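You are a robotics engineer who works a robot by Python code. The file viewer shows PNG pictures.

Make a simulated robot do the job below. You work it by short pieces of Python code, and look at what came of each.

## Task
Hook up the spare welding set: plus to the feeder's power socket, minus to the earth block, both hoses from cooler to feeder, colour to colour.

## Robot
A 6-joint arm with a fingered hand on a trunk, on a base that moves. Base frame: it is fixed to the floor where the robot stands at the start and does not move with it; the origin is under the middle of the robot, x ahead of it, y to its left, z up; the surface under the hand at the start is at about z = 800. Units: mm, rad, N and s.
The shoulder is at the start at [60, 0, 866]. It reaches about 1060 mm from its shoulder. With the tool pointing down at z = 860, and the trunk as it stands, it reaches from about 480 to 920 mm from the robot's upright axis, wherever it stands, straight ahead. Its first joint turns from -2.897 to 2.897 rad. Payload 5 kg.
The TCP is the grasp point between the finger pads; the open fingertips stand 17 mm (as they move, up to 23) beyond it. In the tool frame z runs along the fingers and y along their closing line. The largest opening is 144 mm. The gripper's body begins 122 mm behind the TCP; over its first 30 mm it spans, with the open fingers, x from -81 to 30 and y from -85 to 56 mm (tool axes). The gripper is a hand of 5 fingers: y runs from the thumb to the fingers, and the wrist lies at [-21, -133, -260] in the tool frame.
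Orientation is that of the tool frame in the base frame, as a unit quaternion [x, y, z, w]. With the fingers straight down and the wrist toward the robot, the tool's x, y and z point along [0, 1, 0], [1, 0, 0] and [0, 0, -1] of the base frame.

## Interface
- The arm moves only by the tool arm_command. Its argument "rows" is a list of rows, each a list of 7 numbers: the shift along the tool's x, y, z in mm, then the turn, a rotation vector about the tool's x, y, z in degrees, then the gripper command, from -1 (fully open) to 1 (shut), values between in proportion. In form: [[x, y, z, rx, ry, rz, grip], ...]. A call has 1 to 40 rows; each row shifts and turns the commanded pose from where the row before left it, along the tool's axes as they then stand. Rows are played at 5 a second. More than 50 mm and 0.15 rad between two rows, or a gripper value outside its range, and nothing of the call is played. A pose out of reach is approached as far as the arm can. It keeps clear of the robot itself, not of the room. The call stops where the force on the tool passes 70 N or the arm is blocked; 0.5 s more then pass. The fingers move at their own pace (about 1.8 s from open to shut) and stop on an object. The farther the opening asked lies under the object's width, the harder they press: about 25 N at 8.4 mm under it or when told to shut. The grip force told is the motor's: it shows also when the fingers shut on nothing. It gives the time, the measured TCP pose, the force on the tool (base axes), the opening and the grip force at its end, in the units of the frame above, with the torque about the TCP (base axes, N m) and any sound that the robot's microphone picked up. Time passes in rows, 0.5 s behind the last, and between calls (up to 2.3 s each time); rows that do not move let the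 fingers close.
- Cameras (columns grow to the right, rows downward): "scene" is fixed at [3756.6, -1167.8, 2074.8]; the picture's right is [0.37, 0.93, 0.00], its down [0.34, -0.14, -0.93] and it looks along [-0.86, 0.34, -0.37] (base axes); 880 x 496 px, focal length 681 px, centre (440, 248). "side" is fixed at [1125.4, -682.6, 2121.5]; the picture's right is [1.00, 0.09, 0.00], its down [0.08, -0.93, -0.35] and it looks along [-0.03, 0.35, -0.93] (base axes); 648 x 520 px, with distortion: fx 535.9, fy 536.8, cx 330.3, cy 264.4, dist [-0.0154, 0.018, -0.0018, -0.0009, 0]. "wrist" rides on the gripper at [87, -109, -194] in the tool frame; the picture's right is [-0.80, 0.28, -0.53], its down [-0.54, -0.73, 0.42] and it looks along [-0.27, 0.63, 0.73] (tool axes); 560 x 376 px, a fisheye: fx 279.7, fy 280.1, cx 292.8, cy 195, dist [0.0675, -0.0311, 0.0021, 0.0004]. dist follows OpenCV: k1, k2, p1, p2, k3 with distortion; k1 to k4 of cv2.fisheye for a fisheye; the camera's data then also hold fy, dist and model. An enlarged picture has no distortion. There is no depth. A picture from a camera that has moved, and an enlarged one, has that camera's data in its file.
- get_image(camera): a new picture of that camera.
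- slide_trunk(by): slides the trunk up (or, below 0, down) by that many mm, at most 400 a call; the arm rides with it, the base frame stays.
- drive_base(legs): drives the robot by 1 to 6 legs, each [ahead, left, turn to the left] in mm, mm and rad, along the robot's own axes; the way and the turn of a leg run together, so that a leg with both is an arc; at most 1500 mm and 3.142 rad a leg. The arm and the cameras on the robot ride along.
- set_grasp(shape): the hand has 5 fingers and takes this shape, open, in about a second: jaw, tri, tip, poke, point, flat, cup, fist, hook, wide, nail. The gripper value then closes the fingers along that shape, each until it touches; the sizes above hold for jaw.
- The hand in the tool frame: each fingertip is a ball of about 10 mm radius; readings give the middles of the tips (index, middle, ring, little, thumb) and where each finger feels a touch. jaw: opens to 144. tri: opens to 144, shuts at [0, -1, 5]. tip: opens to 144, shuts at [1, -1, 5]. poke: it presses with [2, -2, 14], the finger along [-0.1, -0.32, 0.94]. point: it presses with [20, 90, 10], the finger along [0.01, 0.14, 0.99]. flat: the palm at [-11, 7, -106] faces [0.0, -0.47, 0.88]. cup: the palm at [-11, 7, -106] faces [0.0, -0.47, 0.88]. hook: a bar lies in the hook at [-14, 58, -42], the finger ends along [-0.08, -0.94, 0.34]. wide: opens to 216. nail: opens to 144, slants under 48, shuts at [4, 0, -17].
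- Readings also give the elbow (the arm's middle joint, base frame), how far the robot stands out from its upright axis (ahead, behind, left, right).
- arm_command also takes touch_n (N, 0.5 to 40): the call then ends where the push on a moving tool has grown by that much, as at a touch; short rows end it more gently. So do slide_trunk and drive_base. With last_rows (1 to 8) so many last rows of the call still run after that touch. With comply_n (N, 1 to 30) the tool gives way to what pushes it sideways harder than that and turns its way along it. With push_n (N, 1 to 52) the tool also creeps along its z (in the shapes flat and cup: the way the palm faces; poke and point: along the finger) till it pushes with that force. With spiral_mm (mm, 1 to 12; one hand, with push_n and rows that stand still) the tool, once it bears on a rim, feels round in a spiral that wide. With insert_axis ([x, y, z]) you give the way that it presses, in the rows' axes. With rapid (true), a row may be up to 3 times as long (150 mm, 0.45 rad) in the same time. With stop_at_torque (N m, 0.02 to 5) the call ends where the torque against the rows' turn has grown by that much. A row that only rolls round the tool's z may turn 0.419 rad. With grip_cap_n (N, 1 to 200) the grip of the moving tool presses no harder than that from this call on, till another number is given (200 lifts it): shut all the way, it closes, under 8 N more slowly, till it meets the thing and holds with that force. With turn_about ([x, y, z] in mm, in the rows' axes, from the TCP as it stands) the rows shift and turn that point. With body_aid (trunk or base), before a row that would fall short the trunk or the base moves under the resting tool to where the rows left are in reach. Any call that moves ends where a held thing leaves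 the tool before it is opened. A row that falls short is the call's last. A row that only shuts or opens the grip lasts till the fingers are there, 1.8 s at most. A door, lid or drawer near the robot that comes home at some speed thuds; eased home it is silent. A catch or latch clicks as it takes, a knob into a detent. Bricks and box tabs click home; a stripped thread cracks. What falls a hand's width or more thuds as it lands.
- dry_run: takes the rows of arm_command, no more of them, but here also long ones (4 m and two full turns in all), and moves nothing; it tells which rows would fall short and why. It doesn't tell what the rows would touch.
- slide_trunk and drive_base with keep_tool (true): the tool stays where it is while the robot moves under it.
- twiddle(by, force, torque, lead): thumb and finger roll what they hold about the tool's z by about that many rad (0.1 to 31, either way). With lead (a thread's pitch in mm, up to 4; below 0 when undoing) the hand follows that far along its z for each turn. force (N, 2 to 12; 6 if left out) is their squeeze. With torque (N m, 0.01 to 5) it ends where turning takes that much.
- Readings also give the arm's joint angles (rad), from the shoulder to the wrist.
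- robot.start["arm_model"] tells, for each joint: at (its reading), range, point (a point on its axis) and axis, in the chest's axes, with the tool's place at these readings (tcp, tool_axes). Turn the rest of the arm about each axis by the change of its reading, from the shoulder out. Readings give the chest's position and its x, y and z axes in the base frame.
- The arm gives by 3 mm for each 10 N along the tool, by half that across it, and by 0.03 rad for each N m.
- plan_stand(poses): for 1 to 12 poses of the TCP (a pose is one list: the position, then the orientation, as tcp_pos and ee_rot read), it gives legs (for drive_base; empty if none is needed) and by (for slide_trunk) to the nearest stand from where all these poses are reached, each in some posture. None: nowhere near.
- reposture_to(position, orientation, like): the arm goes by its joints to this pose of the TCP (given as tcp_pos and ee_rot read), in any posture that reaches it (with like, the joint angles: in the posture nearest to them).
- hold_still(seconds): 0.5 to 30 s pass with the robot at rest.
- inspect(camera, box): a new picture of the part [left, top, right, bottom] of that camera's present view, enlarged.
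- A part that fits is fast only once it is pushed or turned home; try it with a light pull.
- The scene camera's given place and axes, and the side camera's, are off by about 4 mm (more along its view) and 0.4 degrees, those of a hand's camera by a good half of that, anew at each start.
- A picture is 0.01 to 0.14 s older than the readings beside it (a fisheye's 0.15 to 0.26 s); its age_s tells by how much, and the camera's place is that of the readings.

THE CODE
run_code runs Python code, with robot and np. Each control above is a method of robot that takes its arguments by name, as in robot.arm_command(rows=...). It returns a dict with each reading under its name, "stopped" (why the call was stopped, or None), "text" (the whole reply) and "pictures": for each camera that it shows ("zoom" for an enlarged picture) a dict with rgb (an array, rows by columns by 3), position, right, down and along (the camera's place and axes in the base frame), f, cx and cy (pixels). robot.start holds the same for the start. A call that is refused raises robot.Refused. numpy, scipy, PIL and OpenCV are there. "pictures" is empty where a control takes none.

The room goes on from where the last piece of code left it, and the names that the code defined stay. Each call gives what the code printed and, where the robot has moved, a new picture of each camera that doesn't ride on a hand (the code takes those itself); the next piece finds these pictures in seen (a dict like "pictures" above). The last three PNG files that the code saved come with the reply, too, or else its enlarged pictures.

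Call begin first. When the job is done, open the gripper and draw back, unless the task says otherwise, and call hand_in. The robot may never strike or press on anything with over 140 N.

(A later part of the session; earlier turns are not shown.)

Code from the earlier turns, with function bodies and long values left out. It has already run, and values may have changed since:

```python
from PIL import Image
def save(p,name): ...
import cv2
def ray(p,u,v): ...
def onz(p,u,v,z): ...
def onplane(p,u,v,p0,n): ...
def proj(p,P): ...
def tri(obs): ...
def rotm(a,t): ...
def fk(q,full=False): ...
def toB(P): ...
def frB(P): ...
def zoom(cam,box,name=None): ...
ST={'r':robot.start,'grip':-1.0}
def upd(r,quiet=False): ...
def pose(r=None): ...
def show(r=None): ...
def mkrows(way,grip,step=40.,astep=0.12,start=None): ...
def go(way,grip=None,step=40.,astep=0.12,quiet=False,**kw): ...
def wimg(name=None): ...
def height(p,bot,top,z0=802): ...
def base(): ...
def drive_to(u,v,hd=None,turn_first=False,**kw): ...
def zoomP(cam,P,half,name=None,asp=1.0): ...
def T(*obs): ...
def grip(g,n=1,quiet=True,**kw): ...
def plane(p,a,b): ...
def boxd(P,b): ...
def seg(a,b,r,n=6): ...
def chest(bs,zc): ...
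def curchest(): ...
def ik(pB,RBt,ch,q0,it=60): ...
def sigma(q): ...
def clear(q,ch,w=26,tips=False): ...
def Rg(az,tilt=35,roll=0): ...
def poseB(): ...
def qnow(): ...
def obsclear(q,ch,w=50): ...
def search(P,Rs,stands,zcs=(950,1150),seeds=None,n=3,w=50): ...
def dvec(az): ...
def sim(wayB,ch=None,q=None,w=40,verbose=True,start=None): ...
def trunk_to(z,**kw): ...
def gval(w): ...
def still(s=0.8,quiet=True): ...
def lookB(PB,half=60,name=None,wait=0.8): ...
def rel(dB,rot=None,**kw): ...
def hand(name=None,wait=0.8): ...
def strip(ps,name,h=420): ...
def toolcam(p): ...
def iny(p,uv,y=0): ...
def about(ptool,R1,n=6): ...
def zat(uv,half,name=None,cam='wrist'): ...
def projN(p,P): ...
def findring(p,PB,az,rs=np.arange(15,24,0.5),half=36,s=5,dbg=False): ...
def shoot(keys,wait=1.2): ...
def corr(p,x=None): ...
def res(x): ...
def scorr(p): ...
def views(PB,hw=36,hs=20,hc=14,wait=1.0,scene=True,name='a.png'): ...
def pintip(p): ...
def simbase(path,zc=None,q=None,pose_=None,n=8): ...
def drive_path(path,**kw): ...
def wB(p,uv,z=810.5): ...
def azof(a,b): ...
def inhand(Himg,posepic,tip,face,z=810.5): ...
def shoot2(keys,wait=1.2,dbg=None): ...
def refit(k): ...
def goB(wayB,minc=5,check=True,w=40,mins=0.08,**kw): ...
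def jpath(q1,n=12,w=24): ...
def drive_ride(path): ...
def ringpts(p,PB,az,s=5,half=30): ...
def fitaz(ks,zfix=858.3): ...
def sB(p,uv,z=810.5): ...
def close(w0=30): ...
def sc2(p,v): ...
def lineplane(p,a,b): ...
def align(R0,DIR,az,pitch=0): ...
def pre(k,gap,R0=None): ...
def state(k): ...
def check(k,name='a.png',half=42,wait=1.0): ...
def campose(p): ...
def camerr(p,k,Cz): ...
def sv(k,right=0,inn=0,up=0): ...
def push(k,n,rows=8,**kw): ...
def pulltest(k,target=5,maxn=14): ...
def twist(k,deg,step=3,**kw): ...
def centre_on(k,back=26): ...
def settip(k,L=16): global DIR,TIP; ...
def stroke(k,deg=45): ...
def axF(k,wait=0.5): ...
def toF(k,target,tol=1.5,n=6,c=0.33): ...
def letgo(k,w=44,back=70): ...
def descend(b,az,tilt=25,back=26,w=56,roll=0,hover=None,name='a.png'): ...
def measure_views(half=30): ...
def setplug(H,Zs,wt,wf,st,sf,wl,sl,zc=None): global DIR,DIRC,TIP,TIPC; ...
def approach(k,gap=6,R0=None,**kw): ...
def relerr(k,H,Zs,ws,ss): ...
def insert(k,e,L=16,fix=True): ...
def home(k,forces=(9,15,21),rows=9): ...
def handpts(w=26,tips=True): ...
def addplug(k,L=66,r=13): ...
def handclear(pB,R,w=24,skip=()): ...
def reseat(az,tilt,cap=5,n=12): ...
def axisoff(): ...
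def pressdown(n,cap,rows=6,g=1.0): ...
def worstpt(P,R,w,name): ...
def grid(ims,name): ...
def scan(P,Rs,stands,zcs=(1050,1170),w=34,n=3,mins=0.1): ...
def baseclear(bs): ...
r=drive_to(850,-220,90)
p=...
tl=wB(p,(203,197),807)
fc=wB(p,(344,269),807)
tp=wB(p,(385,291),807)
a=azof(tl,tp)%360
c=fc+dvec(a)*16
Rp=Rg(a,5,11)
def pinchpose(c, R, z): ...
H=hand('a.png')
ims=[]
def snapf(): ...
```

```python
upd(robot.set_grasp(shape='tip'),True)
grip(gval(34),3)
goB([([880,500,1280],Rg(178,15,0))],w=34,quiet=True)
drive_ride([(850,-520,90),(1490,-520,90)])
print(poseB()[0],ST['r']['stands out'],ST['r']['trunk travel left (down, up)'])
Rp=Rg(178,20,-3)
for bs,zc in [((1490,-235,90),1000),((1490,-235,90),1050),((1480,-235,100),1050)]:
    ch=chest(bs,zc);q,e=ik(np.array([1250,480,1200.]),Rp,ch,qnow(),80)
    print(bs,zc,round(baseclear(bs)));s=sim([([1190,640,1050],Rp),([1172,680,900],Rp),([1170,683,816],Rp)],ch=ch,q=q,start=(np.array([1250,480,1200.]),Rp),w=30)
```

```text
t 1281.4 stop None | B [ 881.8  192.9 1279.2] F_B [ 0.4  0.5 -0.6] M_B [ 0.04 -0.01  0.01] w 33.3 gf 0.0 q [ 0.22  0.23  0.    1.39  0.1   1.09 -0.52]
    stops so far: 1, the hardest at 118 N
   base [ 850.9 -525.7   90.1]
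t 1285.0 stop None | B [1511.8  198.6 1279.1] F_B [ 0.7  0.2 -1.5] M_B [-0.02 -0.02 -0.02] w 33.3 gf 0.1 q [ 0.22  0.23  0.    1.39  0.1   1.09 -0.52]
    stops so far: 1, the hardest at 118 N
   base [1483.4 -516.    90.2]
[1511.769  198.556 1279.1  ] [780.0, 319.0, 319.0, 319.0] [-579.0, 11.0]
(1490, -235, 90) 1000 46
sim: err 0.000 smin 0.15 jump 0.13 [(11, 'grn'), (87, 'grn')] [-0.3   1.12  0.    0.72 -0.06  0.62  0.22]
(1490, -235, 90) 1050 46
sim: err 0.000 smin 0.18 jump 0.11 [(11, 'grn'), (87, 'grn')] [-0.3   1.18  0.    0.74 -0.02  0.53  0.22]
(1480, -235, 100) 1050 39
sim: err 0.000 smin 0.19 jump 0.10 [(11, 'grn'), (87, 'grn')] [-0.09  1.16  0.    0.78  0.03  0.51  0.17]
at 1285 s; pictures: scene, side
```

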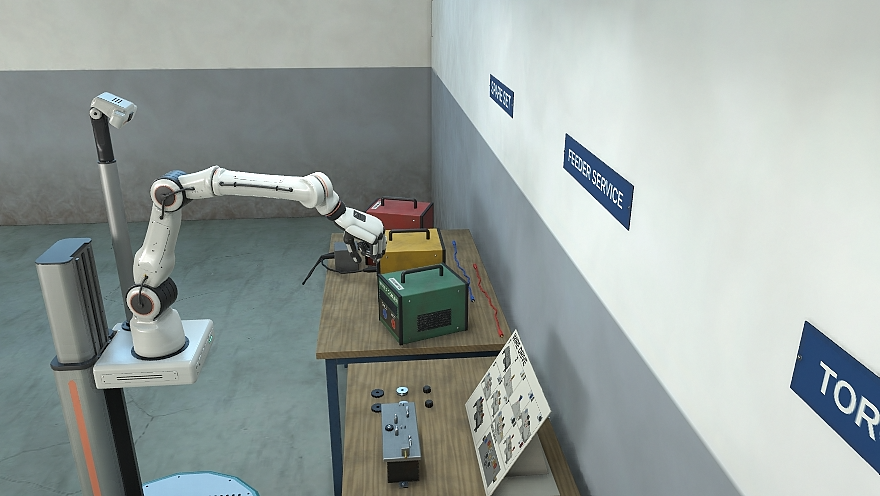

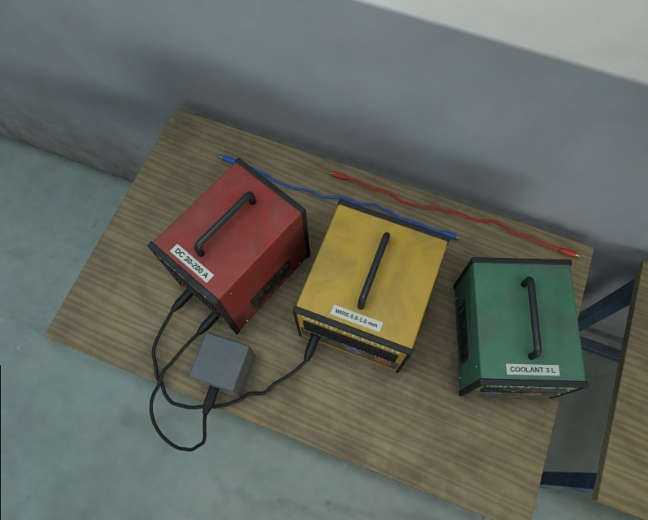

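```python
drive_to(1483,-516,100)
goB([([1280,180,1320],Rp)],w=34,quiet=True)
trunk_to(1050)
drive_to(1483,-340,100)
r=drive_to(1483,-238,100)
if not r['stopped']:
    goB([([1190,620,1050],Rp),([1175,650,920],Rp)],w=34,step=20)
    goB([([1172,660,880],Rp)],w=34,step=4,touch_n=5)
    p=lookB([1170,683,807],60,'a.png')
    Zs=zoom('side',[520,170,648,290],'b.png')
```

```text
t 1286.2 stop None | B [1390.2  192.9 1279.2] F_B [0.4 0.4 0.5] M_B [-0.01  0.01  0.03] w 33.3 gf 0.1 q [ 0.22  0.23  0.    1.39  0.1   1.09 -0.52]
    stops so far: 1, the hardest at 118 N
   base [1486.7 -517.   100.1]
t 1289.4 stop None | B [1280.7  179.1 1199.7] F_B [ 0.7  0.4 -1.1] M_B [0.02 0.01 0.02] w 33.3 gf 0.1 q [-0.01  0.13  0.    1.44 -0.08  0.95  0.01]
    stops so far: 1, the hardest at 118 N
   chest 1049.2
t 1291.2 stop None | B [1276.9  355.8 1200.1] F_B [-0.1 -1.1  0.7] M_B [-0.   -0.02  0.05] w 33.3 gf 0.0 q [-0.01  0.13  0.    1.44 -0.08  0.95  0.  ]
    stops so far: 1, the hardest at 118 N
   base [1478.7 -340.    99.8]
t 1292.6 stop None | B [1279.4  457.7 1198.9] F_B [-0.3  0.1 -0.1] M_B [-0.02  0.01 -0.04] w 33.3 gf 0.0 q [-0.01  0.13  0.    1.44 -0.08  0.95  0.  ]
    stops so far: 1, the hardest at 118 N
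   base [1483.5 -238.6  100.2]
sim: err 0.000 smin 0.24 jump 0.10 [(46, 'wall'), (106, 'grn')] [-0.1   0.92  0.    0.96 -0.02  0.58  0.19]
t 1296.9 stop None | B [1174.3  650.4  920.3] F_B [0.4 0.2 0. ] M_B [-0.   -0.02  0.  ] w 33.3 gf 0.1 q [-0.1   0.91  0.    0.96 -0.01  0.58  0.17]
    joints allow a turn about the tool's z of: [0.698, -0.873] / stops so far: 1, the hardest at 118 N
sim: err 0.000 smin 0.22 jump 0.04 [(36, 'wall'), (89, 'grn')] [-0.1   0.99  0.    0.91  0.    0.54  0.19]
t 1299.5 stop None | B [1171.7  658.1  880.1] F_B [ 0.1 -0.1  0.9] M_B [ 0.01 -0.01  0.01] w 33.3 gf 0.0 q [-0.1   0.99  0.    0.93  0.01  0.54  0.18]
    joints allow a turn about the tool's z of: [0.524, 0.0] / stops so far: 1, the hardest at 118 N
at 1300 s; pictures: scene, side, a.png, b.png
```

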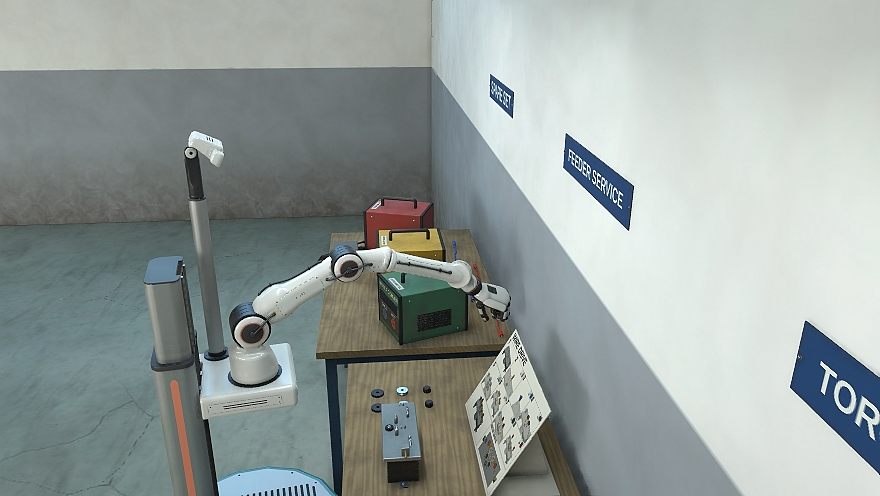

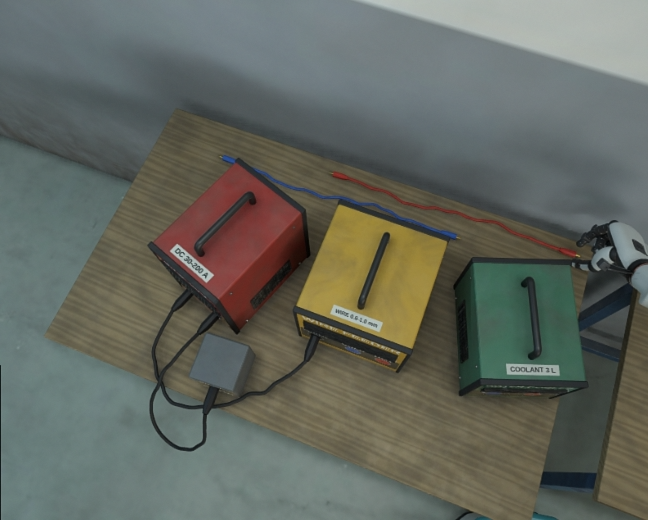

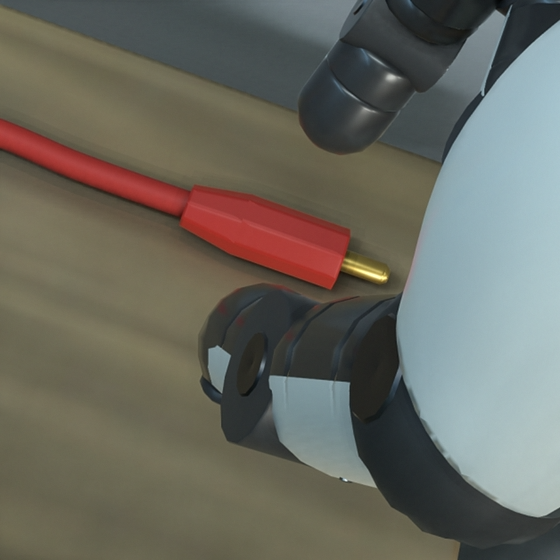

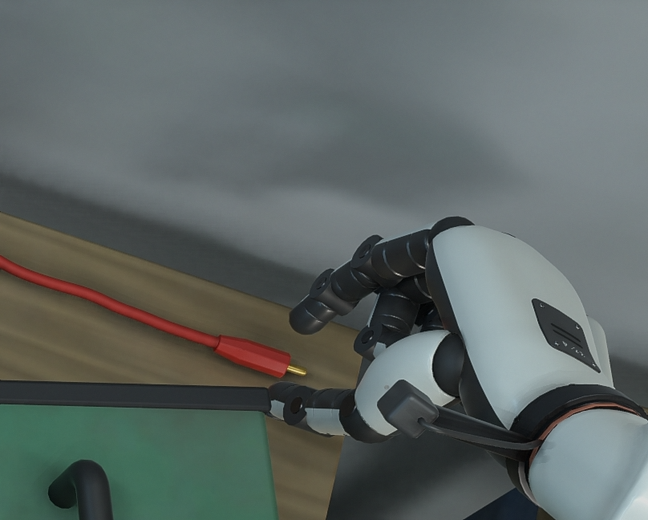

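```python
tl=wB(p,(187,207),807);fc=wB(p,(340,260),807);tp=wB(p,(389,275),807);print(tl,fc,tp,azof(tp,tl),np.linalg.norm(fc-tl),np.linalg.norm(tp-fc))
a=azof(tl,tp)%360
c=fc+dvec(a)*15;Rp=Rg(a-2,18,-3)
print(handclear(pinchpose(c,Rp,816),Rp,30,skip=('bench',)))
grip(gval(32),2)
goB([(pinchpose(c,Rp,860),Rp),(pinchpose(c,Rp,828),Rp)],w=32,step=3,touch_n=4,minc=3)
if not ST['r']['stopped']:
    goB([(pinchpose(c,Rp,810),Rp)],step=1.5,touch_n=2.5,check=False)
H=hand('a.png');print(H['pose'][0])
Zs=zoom('side',[548,200,648,280],'b.png')
```

```text
[1143.567  685.454  807.   ] [1185.265  686.107  807.   ] [1198.575  686.848  807.   ] 1.451965228816189 41.70376697602379 13.330619830337582
[(10, 'grn'), (13, 'wall'), (92, 'table2')]
sim: err 0.000 smin 0.16 jump 0.14 [(12, 'wall'), (88, 'grn')] [-0.1   1.18  0.    0.69 -0.03  0.6   0.15]
t 1306.1 stop None | B [1172.2  687.9  826.9] F_B [-0.5 -0.4 -0.8] M_B [ 0.02 -0.02 -0.03] w 32.0 gf 0.1 q [-0.1   1.19  0.    0.68 -0.04  0.61  0.15]
    joints allow a turn about the tool's z of: [0.349, -0.524] / stops so far: 1, the hardest at 118 N
t 1308.1 stop stopped in row 8: the force on the tool changed by as much as was asked; the commanded pose now lies on the row's line, as far along as the tool got | B [1173.2  685.9  819.2] F_B [-0.7  1.3  1.3] M_B [-0.03 -0.01 -0.05] w 31.5 gf 0.0 q [-0.1   1.18  0.    0.7  -0.03  0.58  0.16]
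    touch: [-, -, -, -, [-8.1, -28.2, 16.8]] / joints allow a turn about the tool's z of: [0.349, -0.524] / stops so far: 1, the hardest at 118 N / stopped in row 8: the force on the tool changed by as much as was asked; the commanded pose now lies on the row's line, as far along as the tool got
[1173.387  685.92   819.2  ]
at 1309 s; pictures: scene, side, a.png, b.png
```

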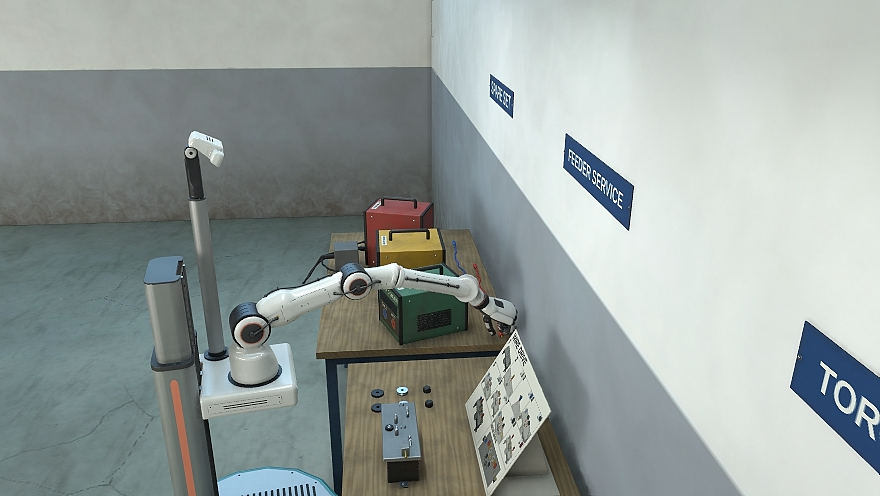

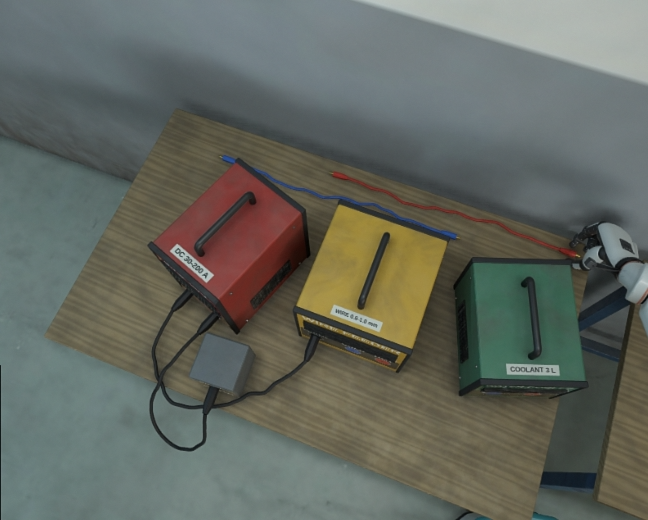

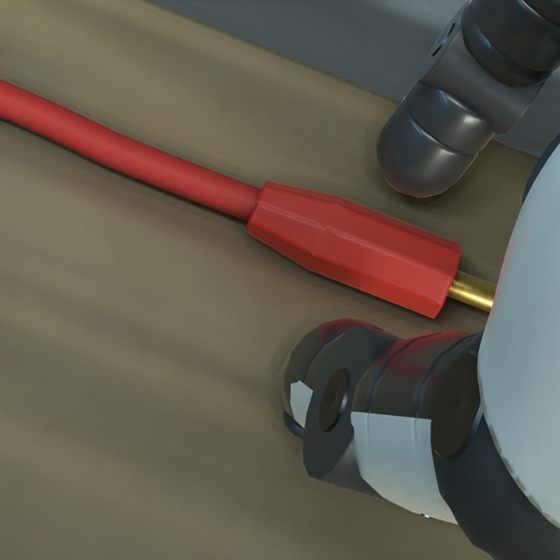

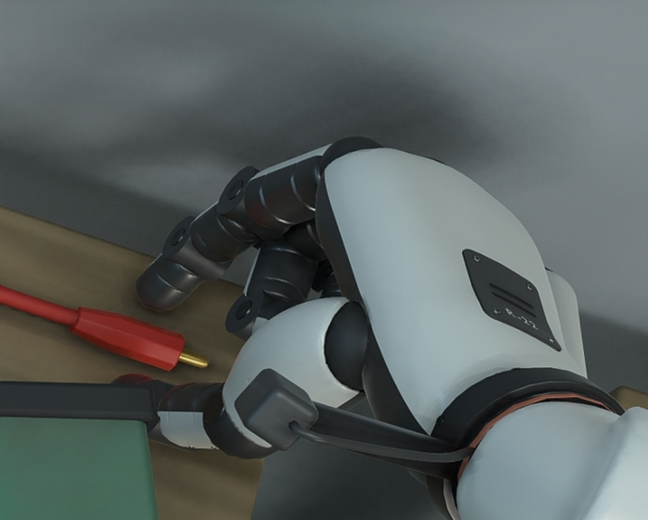

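```python
grip(gval(24),2)
pb,Rb=poseB();R1=Rg(a-1,17,0.5)
P1=pinchpose(c,R1,818.5)
goB([(P1,R1)],astep=0.015,step=1,check=False,touch_n=5)
r=pressdown(6,200,5,g=gval(24))
r=pressdown(6,5,6)
r=pressdown(4,10,4)
H=hand('a.png');print(H['pose'][0])
```

```text
t 1311.1 stop stopped in row 2: the held thing left the tool; the commanded pose is now the measured one | B [1173.5  685.9  819.3] F_B [ 0.5 -0.6  0.1] M_B [-0.02 -0.04  0.03] w 22.4 gf 0.0 q [-0.1   1.19  0.    0.69 -0.04  0.59  0.15]
    joints allow a turn about the tool's z of: [0.349, -0.524] / stops so far: 1, the hardest at 118 N / stopped in row 2: the held thing left the tool; the commanded pose is now the measured one
t 1312.6 stop None | B [1173.3  685.8  819.6] F_B [-0.2 -0.8  5.9] M_B [-0.12 -0.    0.02] w 24.3 gf 0.0 q [-0.1   1.2   0.    0.68 -0.04  0.6   0.15]
    mean force: [-0.35, -0.53, 4.89] / touch: [-, -, -, -, [-7.5, -25.1, 17.0]] / joints allow a turn about the tool's z of: [0.349, -0.524] / stops so far: 1, the hardest at 118 N
    tips [0.3, 22.6, 6.1] [1.7, -22.5, 3.7]
t 1314.6 stop None | B [1173.9  684.   818.2] F_B [ 0.  -1.5  6.6] M_B [-0.13 -0.02  0.01] w 8.1 gf 5.0 q [-0.1   1.19  0.    0.69 -0.03  0.59  0.15]
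    mean force: [-0.64, -1.25, 5.36] / touch: [[1.4, 4.6, 8.7], -, -, -, [-3.8, -16.3, 13.5]] / joints allow a turn about the tool's z of: [0.349, -0.524] / stops so far: 1, the hardest at 118 N
    tips [1.7, 11.7, 5.5] [0.7, -18.0, 3.9]
t 1315.6 stop None | B [1173.7  683.9  818.3] F_B [-0.3 -0.8  3.7] M_B [-0.1   0.03 -0.03] w 8.2 gf 5.2 q [-0.1   1.19  0.    0.69 -0.03  0.59  0.15]
    mean force: [-0.23, -1.38, 4.69] / touch: [[1.7, 4.9, 9.8], -, -, -, [-3.0, -13.9, 11.2]] / joints allow a turn about the tool's z of: [0.349, -0.524] / stops so far: 1, the hardest at 118 N
    tips [1.7, 11.7, 5.5] [0.7, -18.0, 3.9]
[1173.718  684.039  818.3  ]
at 1316 s; pictures: scene, side, a.png
```

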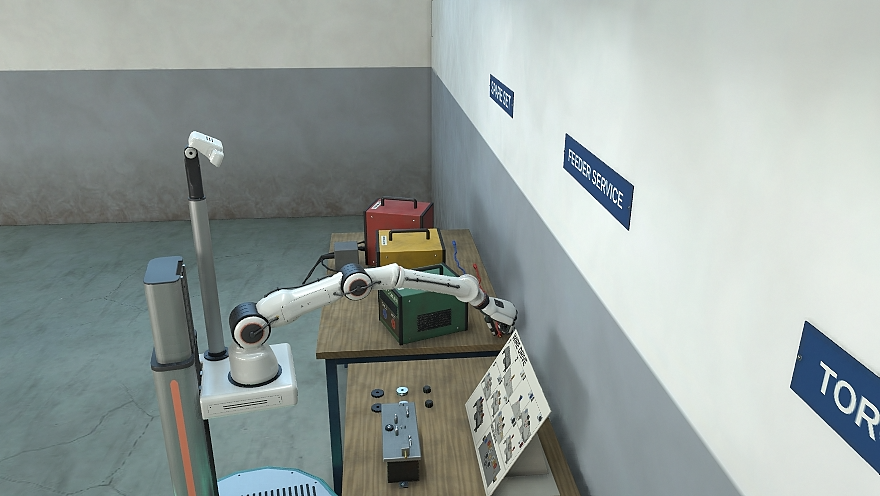

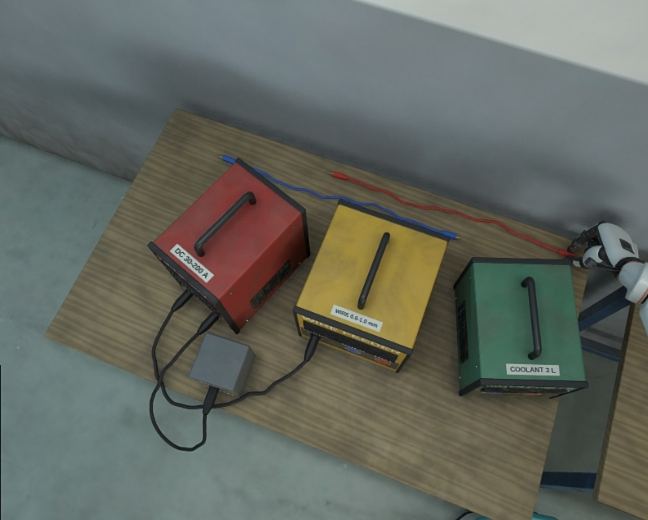

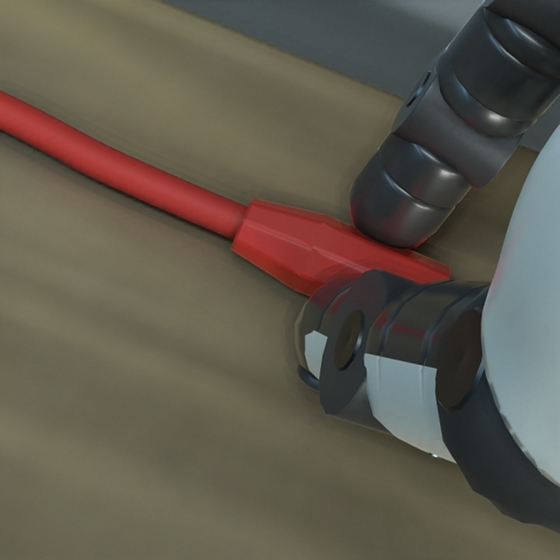

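```python
grip(gval(28),3,grip_cap_n=200)
rel([0,0,4],quiet=True,step=2)
R1=Rg(a-1,14,1.5)
c2=c+[0,-2.5,0]
print(handclear(pinchpose(c2,R1,816),R1,28,skip=('bench',)))
goB([(pinchpose(c2,R1,822),R1)],astep=0.015,step=1,check=False,touch_n=5)
print(poseB())
r=pressdown(6,200,6,g=gval(28))
r=pressdown(12,200,5,g=gval(24))
H=hand('a.png');print(H['pose'][0])
Zs=zoom('side',[548,200,648,280],'b.png')
```

```text
[(7, 'grn'), (11, 'wall'), (97, 'table2')]
t 1322.4 stop None | B [1173.   680.3  821.4] F_B [-0.5 -0.1  0. ] M_B [0.03 0.08 0.  ] w 27.7 gf 0.1 q [-0.11  1.34  0.    0.37 -0.19  0.9   0.1 ]
    joints allow a turn about the tool's z of: [0.0, -0.175] / stops so far: 1, the hardest at 118 N
(array([1173.02 ,  680.302,  821.4  ]), array([[-0.969, -0.012, -0.246],
       [-0.004,  0.999, -0.034],
       [ 0.246, -0.032, -0.969]]))
t 1324.0 stop None | B [1172.9  683.1  818.2] F_B [-0.1 -0.5  5.9] M_B [ 0.13 -0.01 -0.01] w 28.3 gf 0.0 q [-0.11  1.35  0.    0.36 -0.19  0.89  0.1 ]
    mean force: [0.46, 0.42, 3.39] / touch: [[-6.9, 22.6, 16.0], -, -, -, -] / joints allow a turn about the tool's z of: [0.0, -0.349] / stops so far: 1, the hardest at 118 N
    tips [-0.4, 23.5, 5.0] [0.5, -24.8, 3.6]
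t 1325.6 stop None | B [1172.4  682.1  818.4] F_B [-0.1 -0.9 14. ] M_B [-0.02 -0.04 -0.02] w 24.2 gf 0.0 q [-0.11  1.36  0.    0.36 -0.18  0.89  0.1 ]
    mean force: [-0.15, -0.27, 12.14] / touch: [[-6.6, 22.3, 15.3], -, -, -, [-7.9, -26.9, 17.5]] / joints allow a turn about the tool's z of: [0.0, -0.349] / stops so far: 1, the hardest at 118 N
    tips [-0.3, 21.3, 4.8] [-0.5, -24.6, 4.8]
[1172.236  681.95   818.8  ]
at 1326 s; pictures: scene, side, a.png, b.png
```

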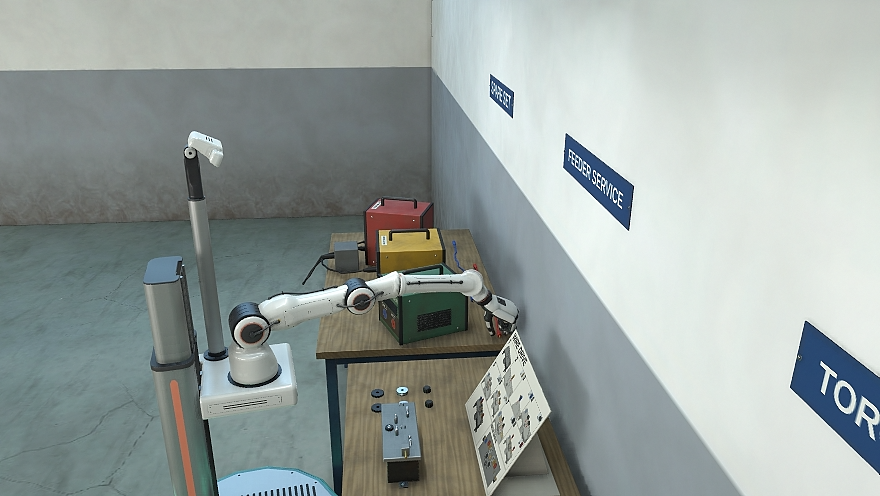

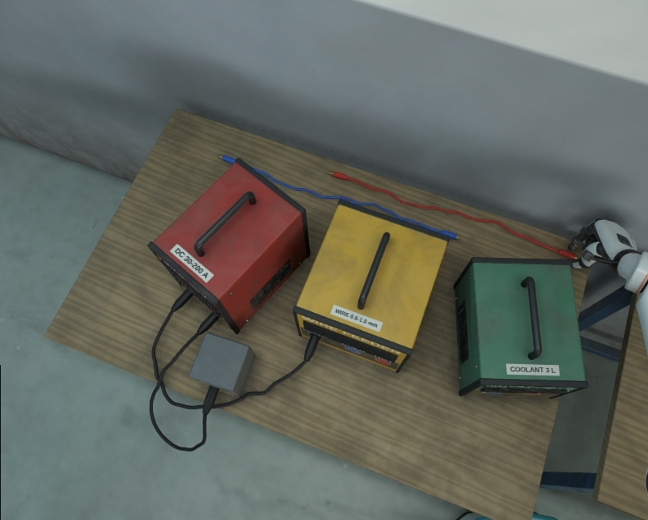

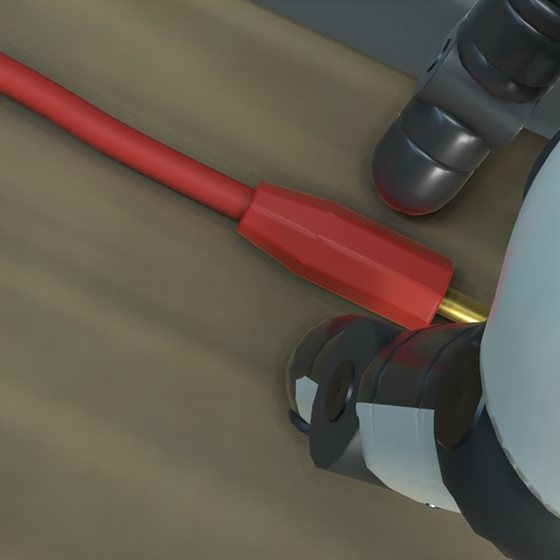

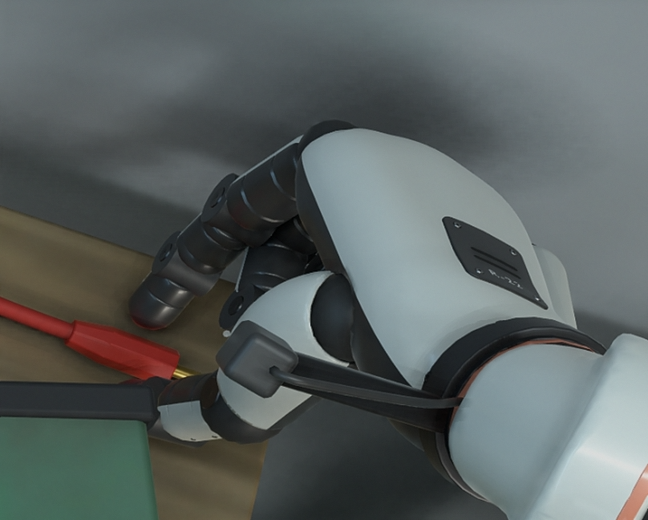

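```python
r=pressdown(4,200,3,g=gval(24))
r=pressdown(3,5,7)
r=pressdown(3,12,4)
def tch():
    r=ST['r'];print('   gf',r['grip_force'],'w',r['gripper_width'],'tips',r['fingertips'][0],r['fingertips'][4],[l for l in r['text'].split('\n') if l.startswith('touch')])
rel([0,-4,16],step=4,quiet=True);tch()
H=hand('a.png');tch()
still(4);tch()
H=hand('b.png');tch()
```

```text
t 1327.5 stop None | B [1173.2  682.1  818.5] F_B [-0.5 -1.5  6.1] M_B [ 0.11 -0.02  0.05] w 27.1 gf 0.1 q [-0.11  1.35  0.    0.36 -0.2   0.9   0.1 ]
    mean force: [-1.1, -2.51, 7.16] / touch: [[-7.6, 26.9, 16.4], -, -, -, -] / joints allow a turn about the tool's z of: [0.0, -0.175] / stops so far: 1, the hardest at 118 N
    tips [-0.3, 25.0, 6.5] [0.7, -23.8, 3.3]
t 1329.9 stop None | B [1173.6  682.7  817.9] F_B [0.4 1.7 3.5] M_B [ 0.04 -0.01 -0.02] w 10.7 gf 5.3 q [-0.11  1.36  0.    0.34 -0.2   0.92  0.1 ]
    mean force: [0.54, 0.42, 3.23] / touch: [[-0.9, 8.6, 10.3], -, -, -, [-0.5, -9.1, 8.5]] / joints allow a turn about the tool's z of: [0.0, -0.349] / stops so far: 1, the hardest at 118 N
    tips [2.1, 13.6, 5.8] [-0.1, -17.0, 4.1]
t 1330.9 stop None | B [1173.4  682.6  818. ] F_B [0.9 0.2 3. ] M_B [ 0.02 -0.01 -0.01] w 9.1 gf 11.8 q [-0.11  1.36  0.    0.34 -0.2   0.92  0.1 ]
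    mean force: [0.56, 0.57, 3.18] / touch: [[1.2, 6.2, 8.2], -, -, -, [-1.0, -9.4, 8.2]] / joints allow a turn about the tool's z of: [0.0, -0.175] / stops so far: 1, the hardest at 118 N
    tips [1.8, 12.6, 5.7] [0.1, -16.2, 4.6]
   gf 11.9 w 2.6 tips [2.4, 9.8, 4.8] [0.3, -7.7, 4.0] []
   gf 12.3 w 0.0 tips [1.3, 7.4, 6.3] [0.3, -7.7, 4.0] []
   gf 12.4 w 0.0 tips [3.0, 8.2, 6.1] [-0.2, -6.5, 4.1] []
   gf 11.9 w 0.0 tips [3.0, 8.2, 6.1] [-0.2, -6.5, 4.1] []
at 1338 s; pictures: scene, side, a.png, b.png
```

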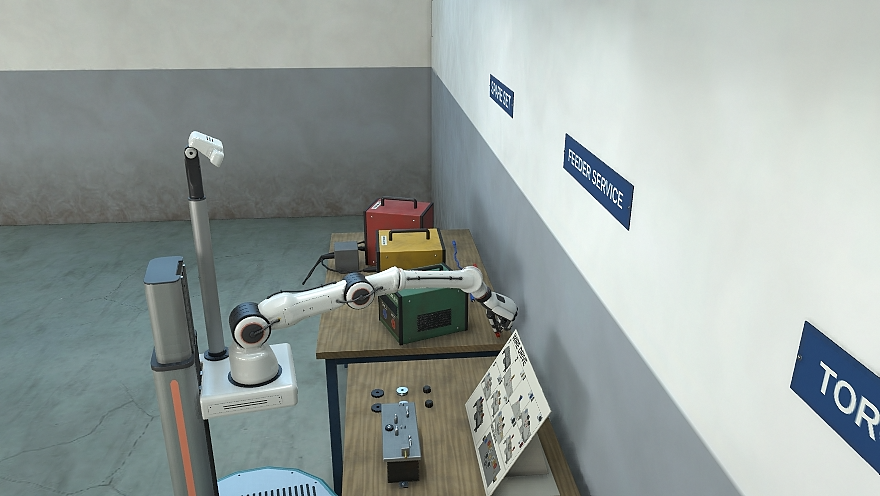

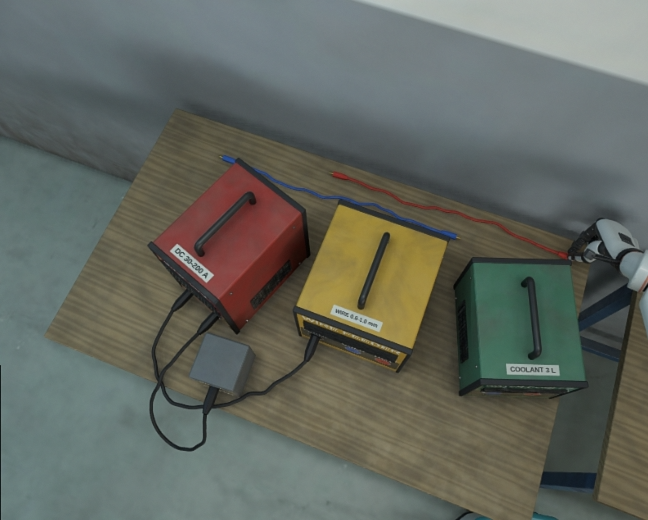

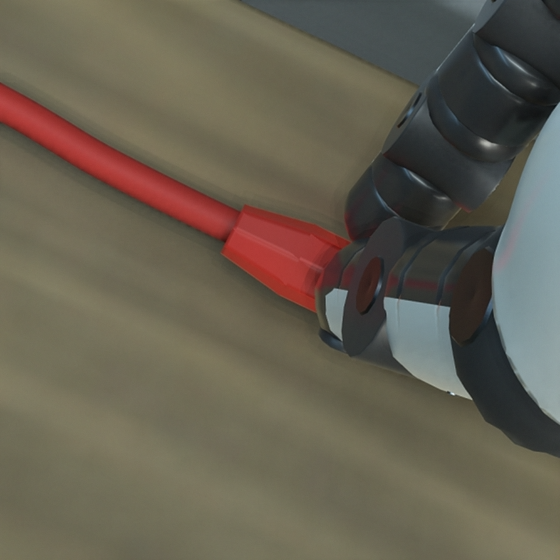

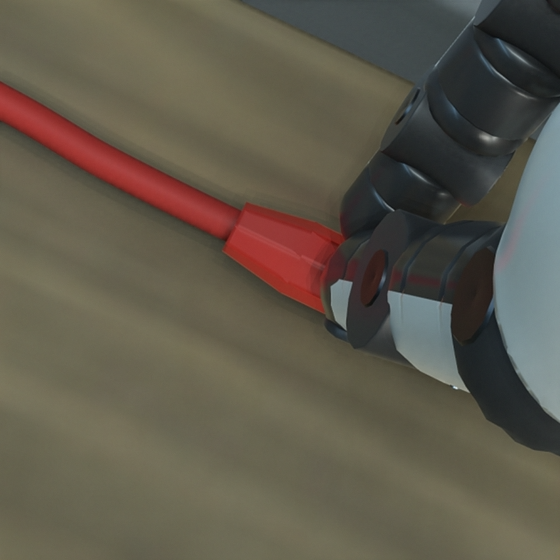

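```python
grip(gval(30),3,grip_cap_n=200)
H=hand('a.png');print(H['pose'][0])
```

```text
[1173.09   677.514  830.1  ]
at 1340 s; pictures: scene, side, a.png
```

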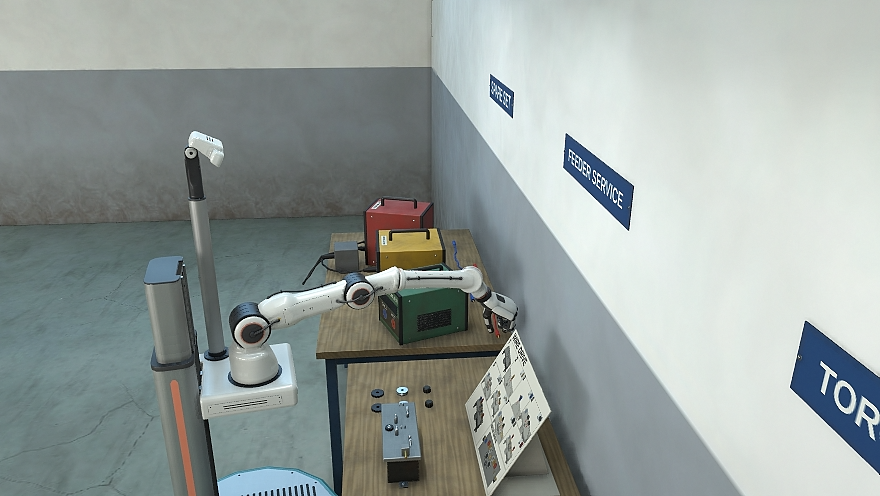

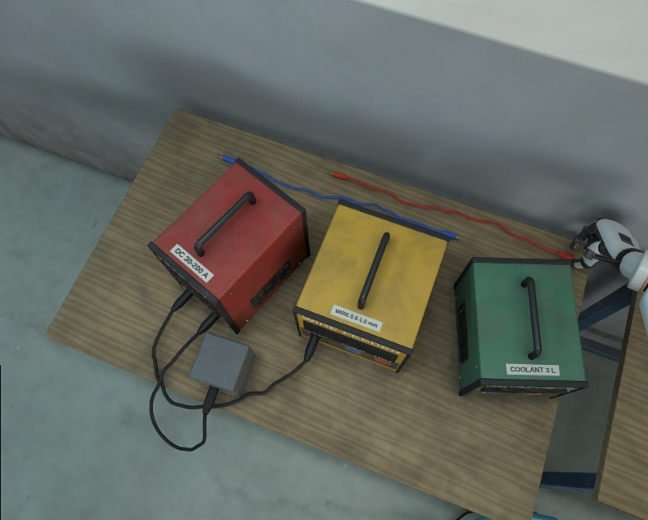

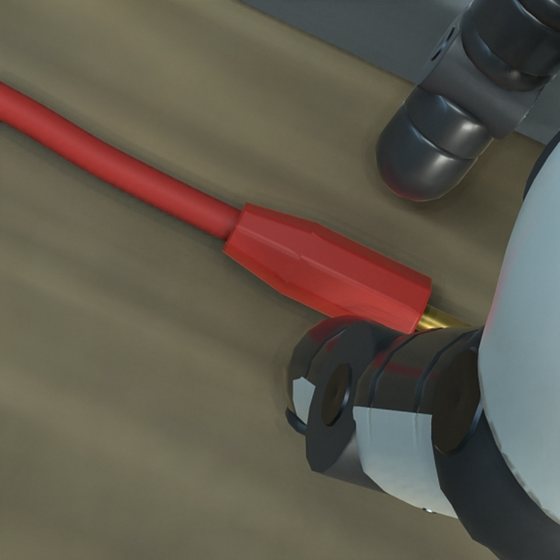

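```python
H0=H
tl=wB(H,(236,230),807);fc=wB(H,(422,312),807);print(tl,fc,azof(fc,tl))
a=azof(tl,fc)%360;c=fc+dvec(a)*20
R1=Rg(a,24,0.5)
goB([(pinchpose(c,R1,828),R1)],astep=0.03,step=2,touch_n=5,w=30,minc=3)
goB([(pinchpose(c,R1,812),R1)],step=1.5,touch_n=2.5,check=False)
r=pressdown(2,3,8)
pb,Rb=poseB();ax=[float(x) for x in Rb.T@np.array([0,0,-1.])]
r=goB([(pb+[14,-44,0],Rb)],step=3,w=16,minc=3,push_n=2,insert_axis=ax)
tch()
grip(gval(30),3,grip_cap_n=200)
rel([0,0,25],step=8,quiet=True)
H=hand('a.png');print(H['pose'][0])
Zs=zoom('side',[528,200,648,296],'b.png')
```

```text
[1143.83   672.419  807.   ] [1186.33   673.118  807.   ] 0.9428377660810153
sim: err 0.000 smin 0.14 jump 0.21 [(19, 'wall'), (93, 'grn')] [-0.06  1.18  0.    0.71  0.19  0.65 -0.04]
t 1342.1 stop None | B [1170.5  671.5  827.4] F_B [-0.5 -0.5  0.1] M_B [-0.02  0.   -0.03] w 28.6 gf 0.0 q [-0.06  1.17  0.    0.72  0.2   0.64 -0.04]
    joints allow a turn about the tool's z of: [0.524, -0.524] / stops so far: 1, the hardest at 118 N
t 1344.2 stop stopped in row 8: the force on the tool changed by as much as was asked; the commanded pose now lies on the row's line, as far along as the tool got | B [1170.6  672.4  818.5] F_B [-0.3  0.2  1.4] M_B [0.05 0.   0.  ] w 28.3 gf 0.1 q [-0.06  1.19  0.    0.71  0.2   0.63 -0.04]
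    touch: [[-7.6, 26.0, 16.9], -, -, -, [-8.6, -29.8, 17.3]] / joints allow a turn about the tool's z of: [0.524, -0.524] / stops so far: 1, the hardest at 118 N / stopped in row 8: the force on the tool changed by as much as was asked; the commanded pose now lies on the row's line, as far along as the tool got
t 1346.8 stop None | B [1169.8  672.   817.9] F_B [-1.7 -0.5  1.9] M_B [-0.02  0.02  0.  ] w 10.1 gf 3.4 q [-0.06  1.19  0.    0.71  0.21  0.63 -0.04]
    mean force: [-0.29, -0.2, 1.93] / touch: [[0.7, 7.2, 8.0], -, -, -, [-3.6, -10.7, 10.0]] / joints allow a turn about the tool's z of: [0.524, -0.524] / stops so far: 1, the hardest at 118 N
    tips [1.8, 14.6, 5.5] [0.7, -16.6, 3.4]
sim: err 0.000 smin 0.17 jump 0.20 [(27, 'bench'), (103, 'grn')] [-0.06  0.99  0.    1.07  0.39  0.46 -0.16]
t 1350.5 stop None | B [1184.5  627.7  817.9] F_B [0.5 0.5 0.3] M_B [-0.02 -0.02  0.01] w 10.1 gf 3.3 q [-0.06  0.99  0.    1.08  0.4   0.46 -0.16]
    touch: [[0.7, 7.5, 9.2], -, -, -, [-0.8, -8.1, 8.6]] / joints allow a turn about the tool's z of: [0.0, 0.0] / stops so far: 1, the hardest at 118 N
   gf 3.3 w 10.1 tips [1.7, 15.4, 5.5] [0.5, -15.4, 4.1] ['touch: [[0.7, 7.5, 9.2], -, -, -, [-0.8, -8.1, 8.6]]']
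[1184.414  627.811  842.   ]
at 1356 s; pictures: scene, side, a.png, b.png
```

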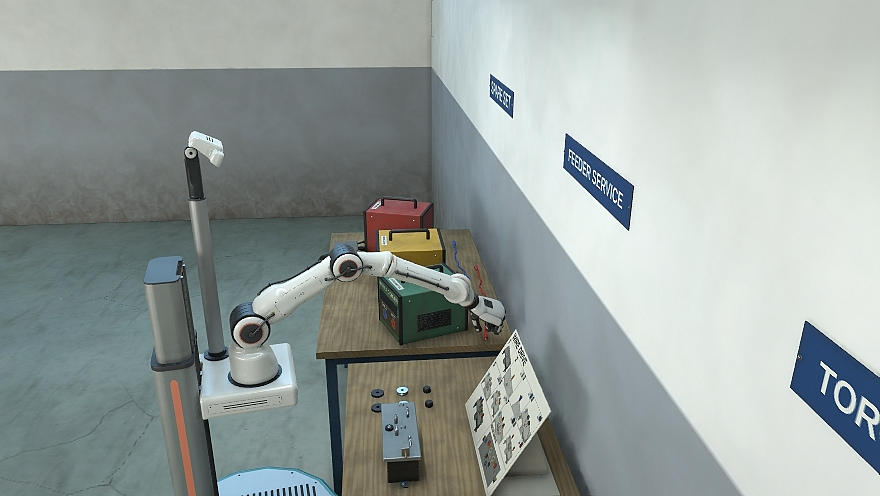

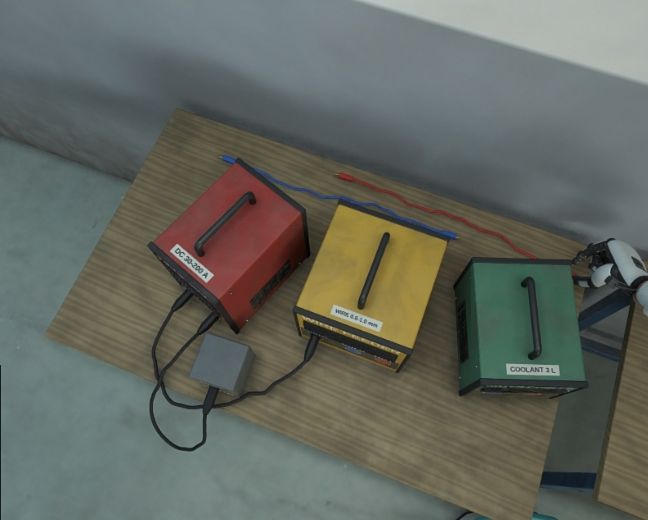

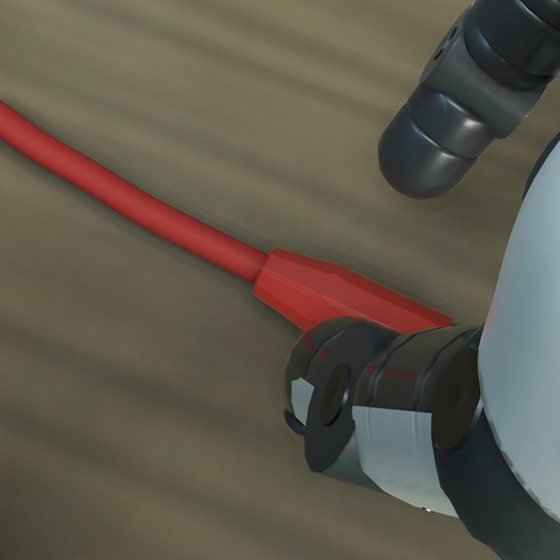

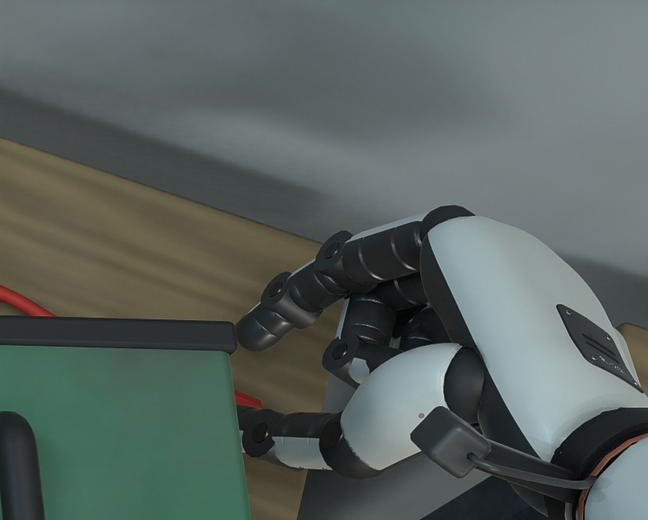

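```python
_handpts_tip=handpts
SHAPE='tip'
def handpts(w=26,tips=True):
    if SHAPE=='tip': return _handpts_tip(w,tips)
    h=w/2+10
    L=seg([3,-h-24,-32],[3,-h-36,-78],14,3)+seg([3,-h-30,-95],[0,-55,-160],20,4)+seg([4,h+20,-29],[8,h+48,-66],12,3)+seg([8,h+48,-66],[18,34,-108],14,3)
    L+=[[-24,46,-42,12],[-46,45,-53,12],[-68,42,-72,12],[-18,40,-75,12],[-40,38,-85,12],[-62,34,-100,12],[-14,15,-50,11],[-38,12,-60,11],[-56,8,-75,11]]
    L+=seg([15,18,-110],[-65,12,-115],18,5)+seg([5,-30,-160],[-55,-30,-160],28,4)+seg([-21,-70,-190],[-21,-133,-260],42,4)
    L+=[[87,-109,-194,22]]+seg([87,-120,-210],[20,-133,-255],12,3)
    if tips: L+=[[3,h,-16,10],[3,-h,-18,12]]
    return np.array(L)
goB([([1190,625,950],Rg(181,25,0))],w=30,step=20,quiet=True)
upd(robot.set_grasp(shape='nail'),True);SHAPE='nail';ST['grip']=-1
grip(gval(30),3)
goB([([1186,603,860],Rg(181,25,0))],w=30,step=15)
p=lookB([1180,628,807],55,'a.png')
Zs=zoom('side',[528,200,648,296],'b.png')
```

```text
sim: err 0.000 smin 0.17 jump 0.07 [(51, 'wall'), (101, 'grn')] [-0.06  0.85  0.    1.23  0.46  0.43 -0.21]
t 1362.7 stop None | B [1187.7  605.2  862.1] F_B [-0.4  0.7  0.1] M_B [0.01 0.   0.01] w 29.4 gf 0.1 q [-0.06  0.85  0.    1.23  0.48  0.43 -0.22]
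    joints allow a turn about the tool's z of: [0.0, 0.0] / stops so far: 1, the hardest at 118 N
at 1363 s; pictures: scene, side, a.png, b.png
```

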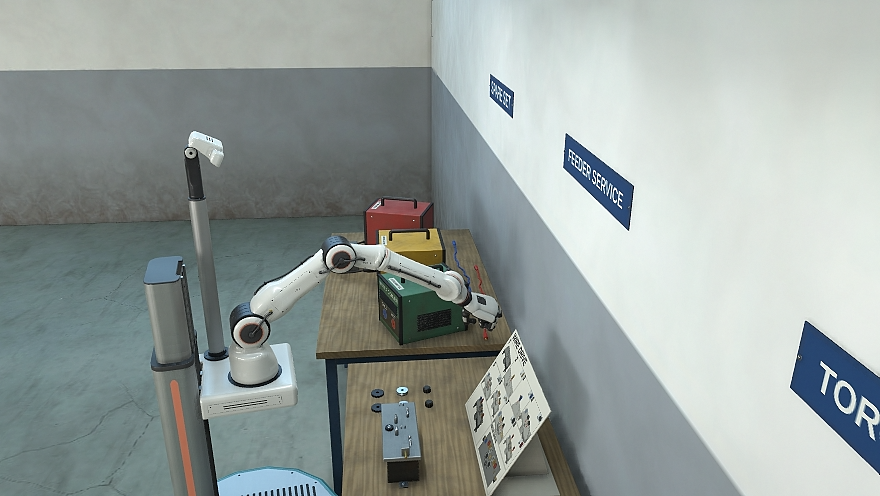

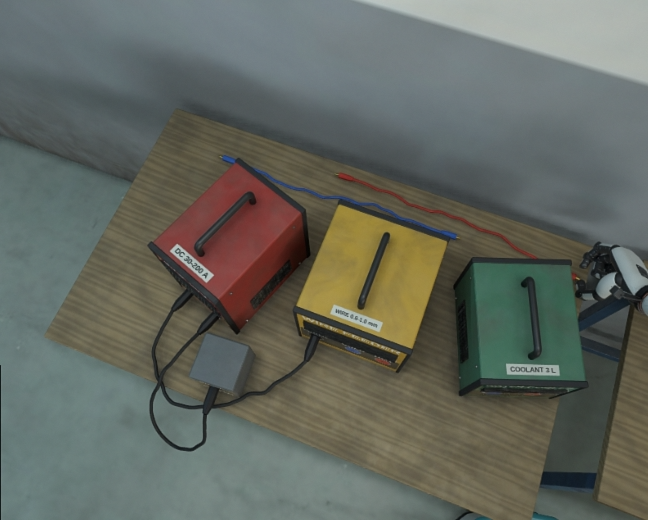

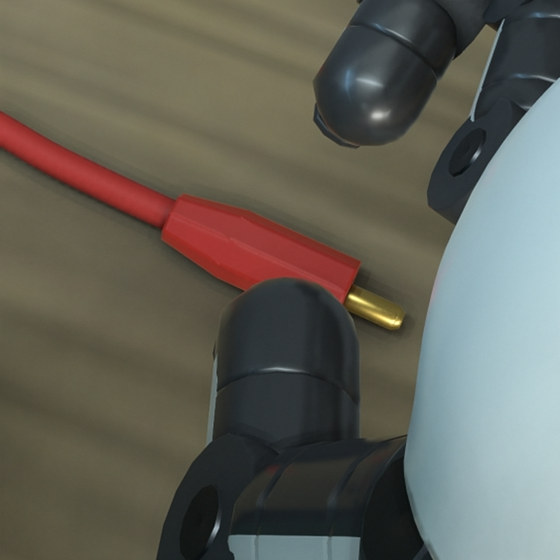

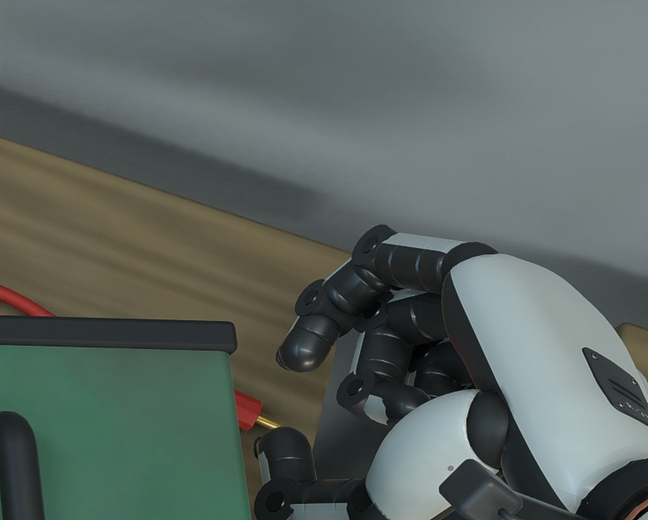

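```python
tl=wB(p,(172,218),807);fc=wB(p,(349,294),807);tp=wB(p,(404,321),807);print(tl,fc,tp,azof(tp,tl),np.linalg.norm(fc-tl),np.linalg.norm(tp-fc))
a=azof(tl,tp)%360;c=fc+dvec(a)*15
NP=np.array([3.3,-0.5,-17.])
def nailpose(c,R,h):  # ball centres h above the bench, over c
    return np.array([c[0],c[1],798.5+h])-R@NP
R1=Rg(a,22,0.5)
print(handclear(nailpose(c,R1,14),R1,30))
goB([(nailpose(c,R1,45),R1),(nailpose(c,R1,24),R1)],w=30,step=4,touch_n=4,minc=3)
if not ST['r']['stopped']:
    goB([(nailpose(c,R1,6),R1)],step=1.5,touch_n=2.5,check=False)
r=pressdown(4,200,4,g=gval(28));tch()
pb,Rb=poseB();print('ball height',(pb+Rb@NP)[2]-798.5)
p=lookB(c,45,'a.png')
```

```text
[1156.489  627.24   807.   ] [1198.593  624.523  807.   ] [1211.596  622.953  807.   ] -4.448956852982893 42.191449400649276 13.09792761883669
[(8, 'grn'), (13, 'bench'), (46, 'wall')]
sim: err 0.000 smin 0.16 jump 0.22 [(9, 'grn'), (83, 'grn')] [-0.1   0.98  0.    1.12  0.15  0.38  0.19]
t 1367.3 stop None | B [1179.   625.4  806.2] F_B [-0.3 -0.6  0.1] M_B [0.01 0.01 0.03] w 29.4 gf 0.1 q [-0.1   0.98  0.    1.12  0.15  0.37  0.18]
    joints allow a turn about the tool's z of: [0.0, 0.0] / stops so far: 1, the hardest at 118 N
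t 1369.7 stop stopped in row 10: the force on the tool changed by as much as was asked; the commanded pose now lies on the row's line, as far along as the tool got | B [1180.1  625.7  795.6] F_B [0.7 0.  1. ] M_B [ 0.01 -0.01  0.02] w 29.6 gf 0.1 q [-0.1   1.    0.    1.11  0.14  0.36  0.2 ]
    touch: [[-4.2, 18.8, -6.7], -, -, -, -] / joints allow a turn about the tool's z of: [0.0, 0.0] / stops so far: 1, the hardest at 118 N / stopped in row 10: the force on the tool changed by as much as was asked; the commanded pose now lies on the row's line, as far along as the tool got
t 1370.7 stop None | B [1179.4  626.3  793.9] F_B [ 1.  -1.6  4.2] M_B [-0.02 -0.06  0.02] w 28.6 gf 0.0 q [-0.1   1.    0.    1.11  0.14  0.36  0.2 ]
    mean force: [0.14, -0.2, 2.85] / touch: [[-2.8, 16.1, -6.3], -, -, -, [-2.4, -18.0, -7.1]] / joints allow a turn about the tool's z of: [0.0, 0.0] / stops so far: 1, the hardest at 118 N
    tips [2.6, 22.5, -16.1] [2.6, -25.7, -17.0]
   gf 0.0 w 28.6 tips [2.6, 22.5, -16.1] [2.6, -25.7, -17.0] ['touch: [[-2.8, 16.1, -6.3], -, -, -, [-2.4, -18.0, -7.1]]']
ball height 12.409592205283275
at 1372 s; pictures: scene, side, a.png
```

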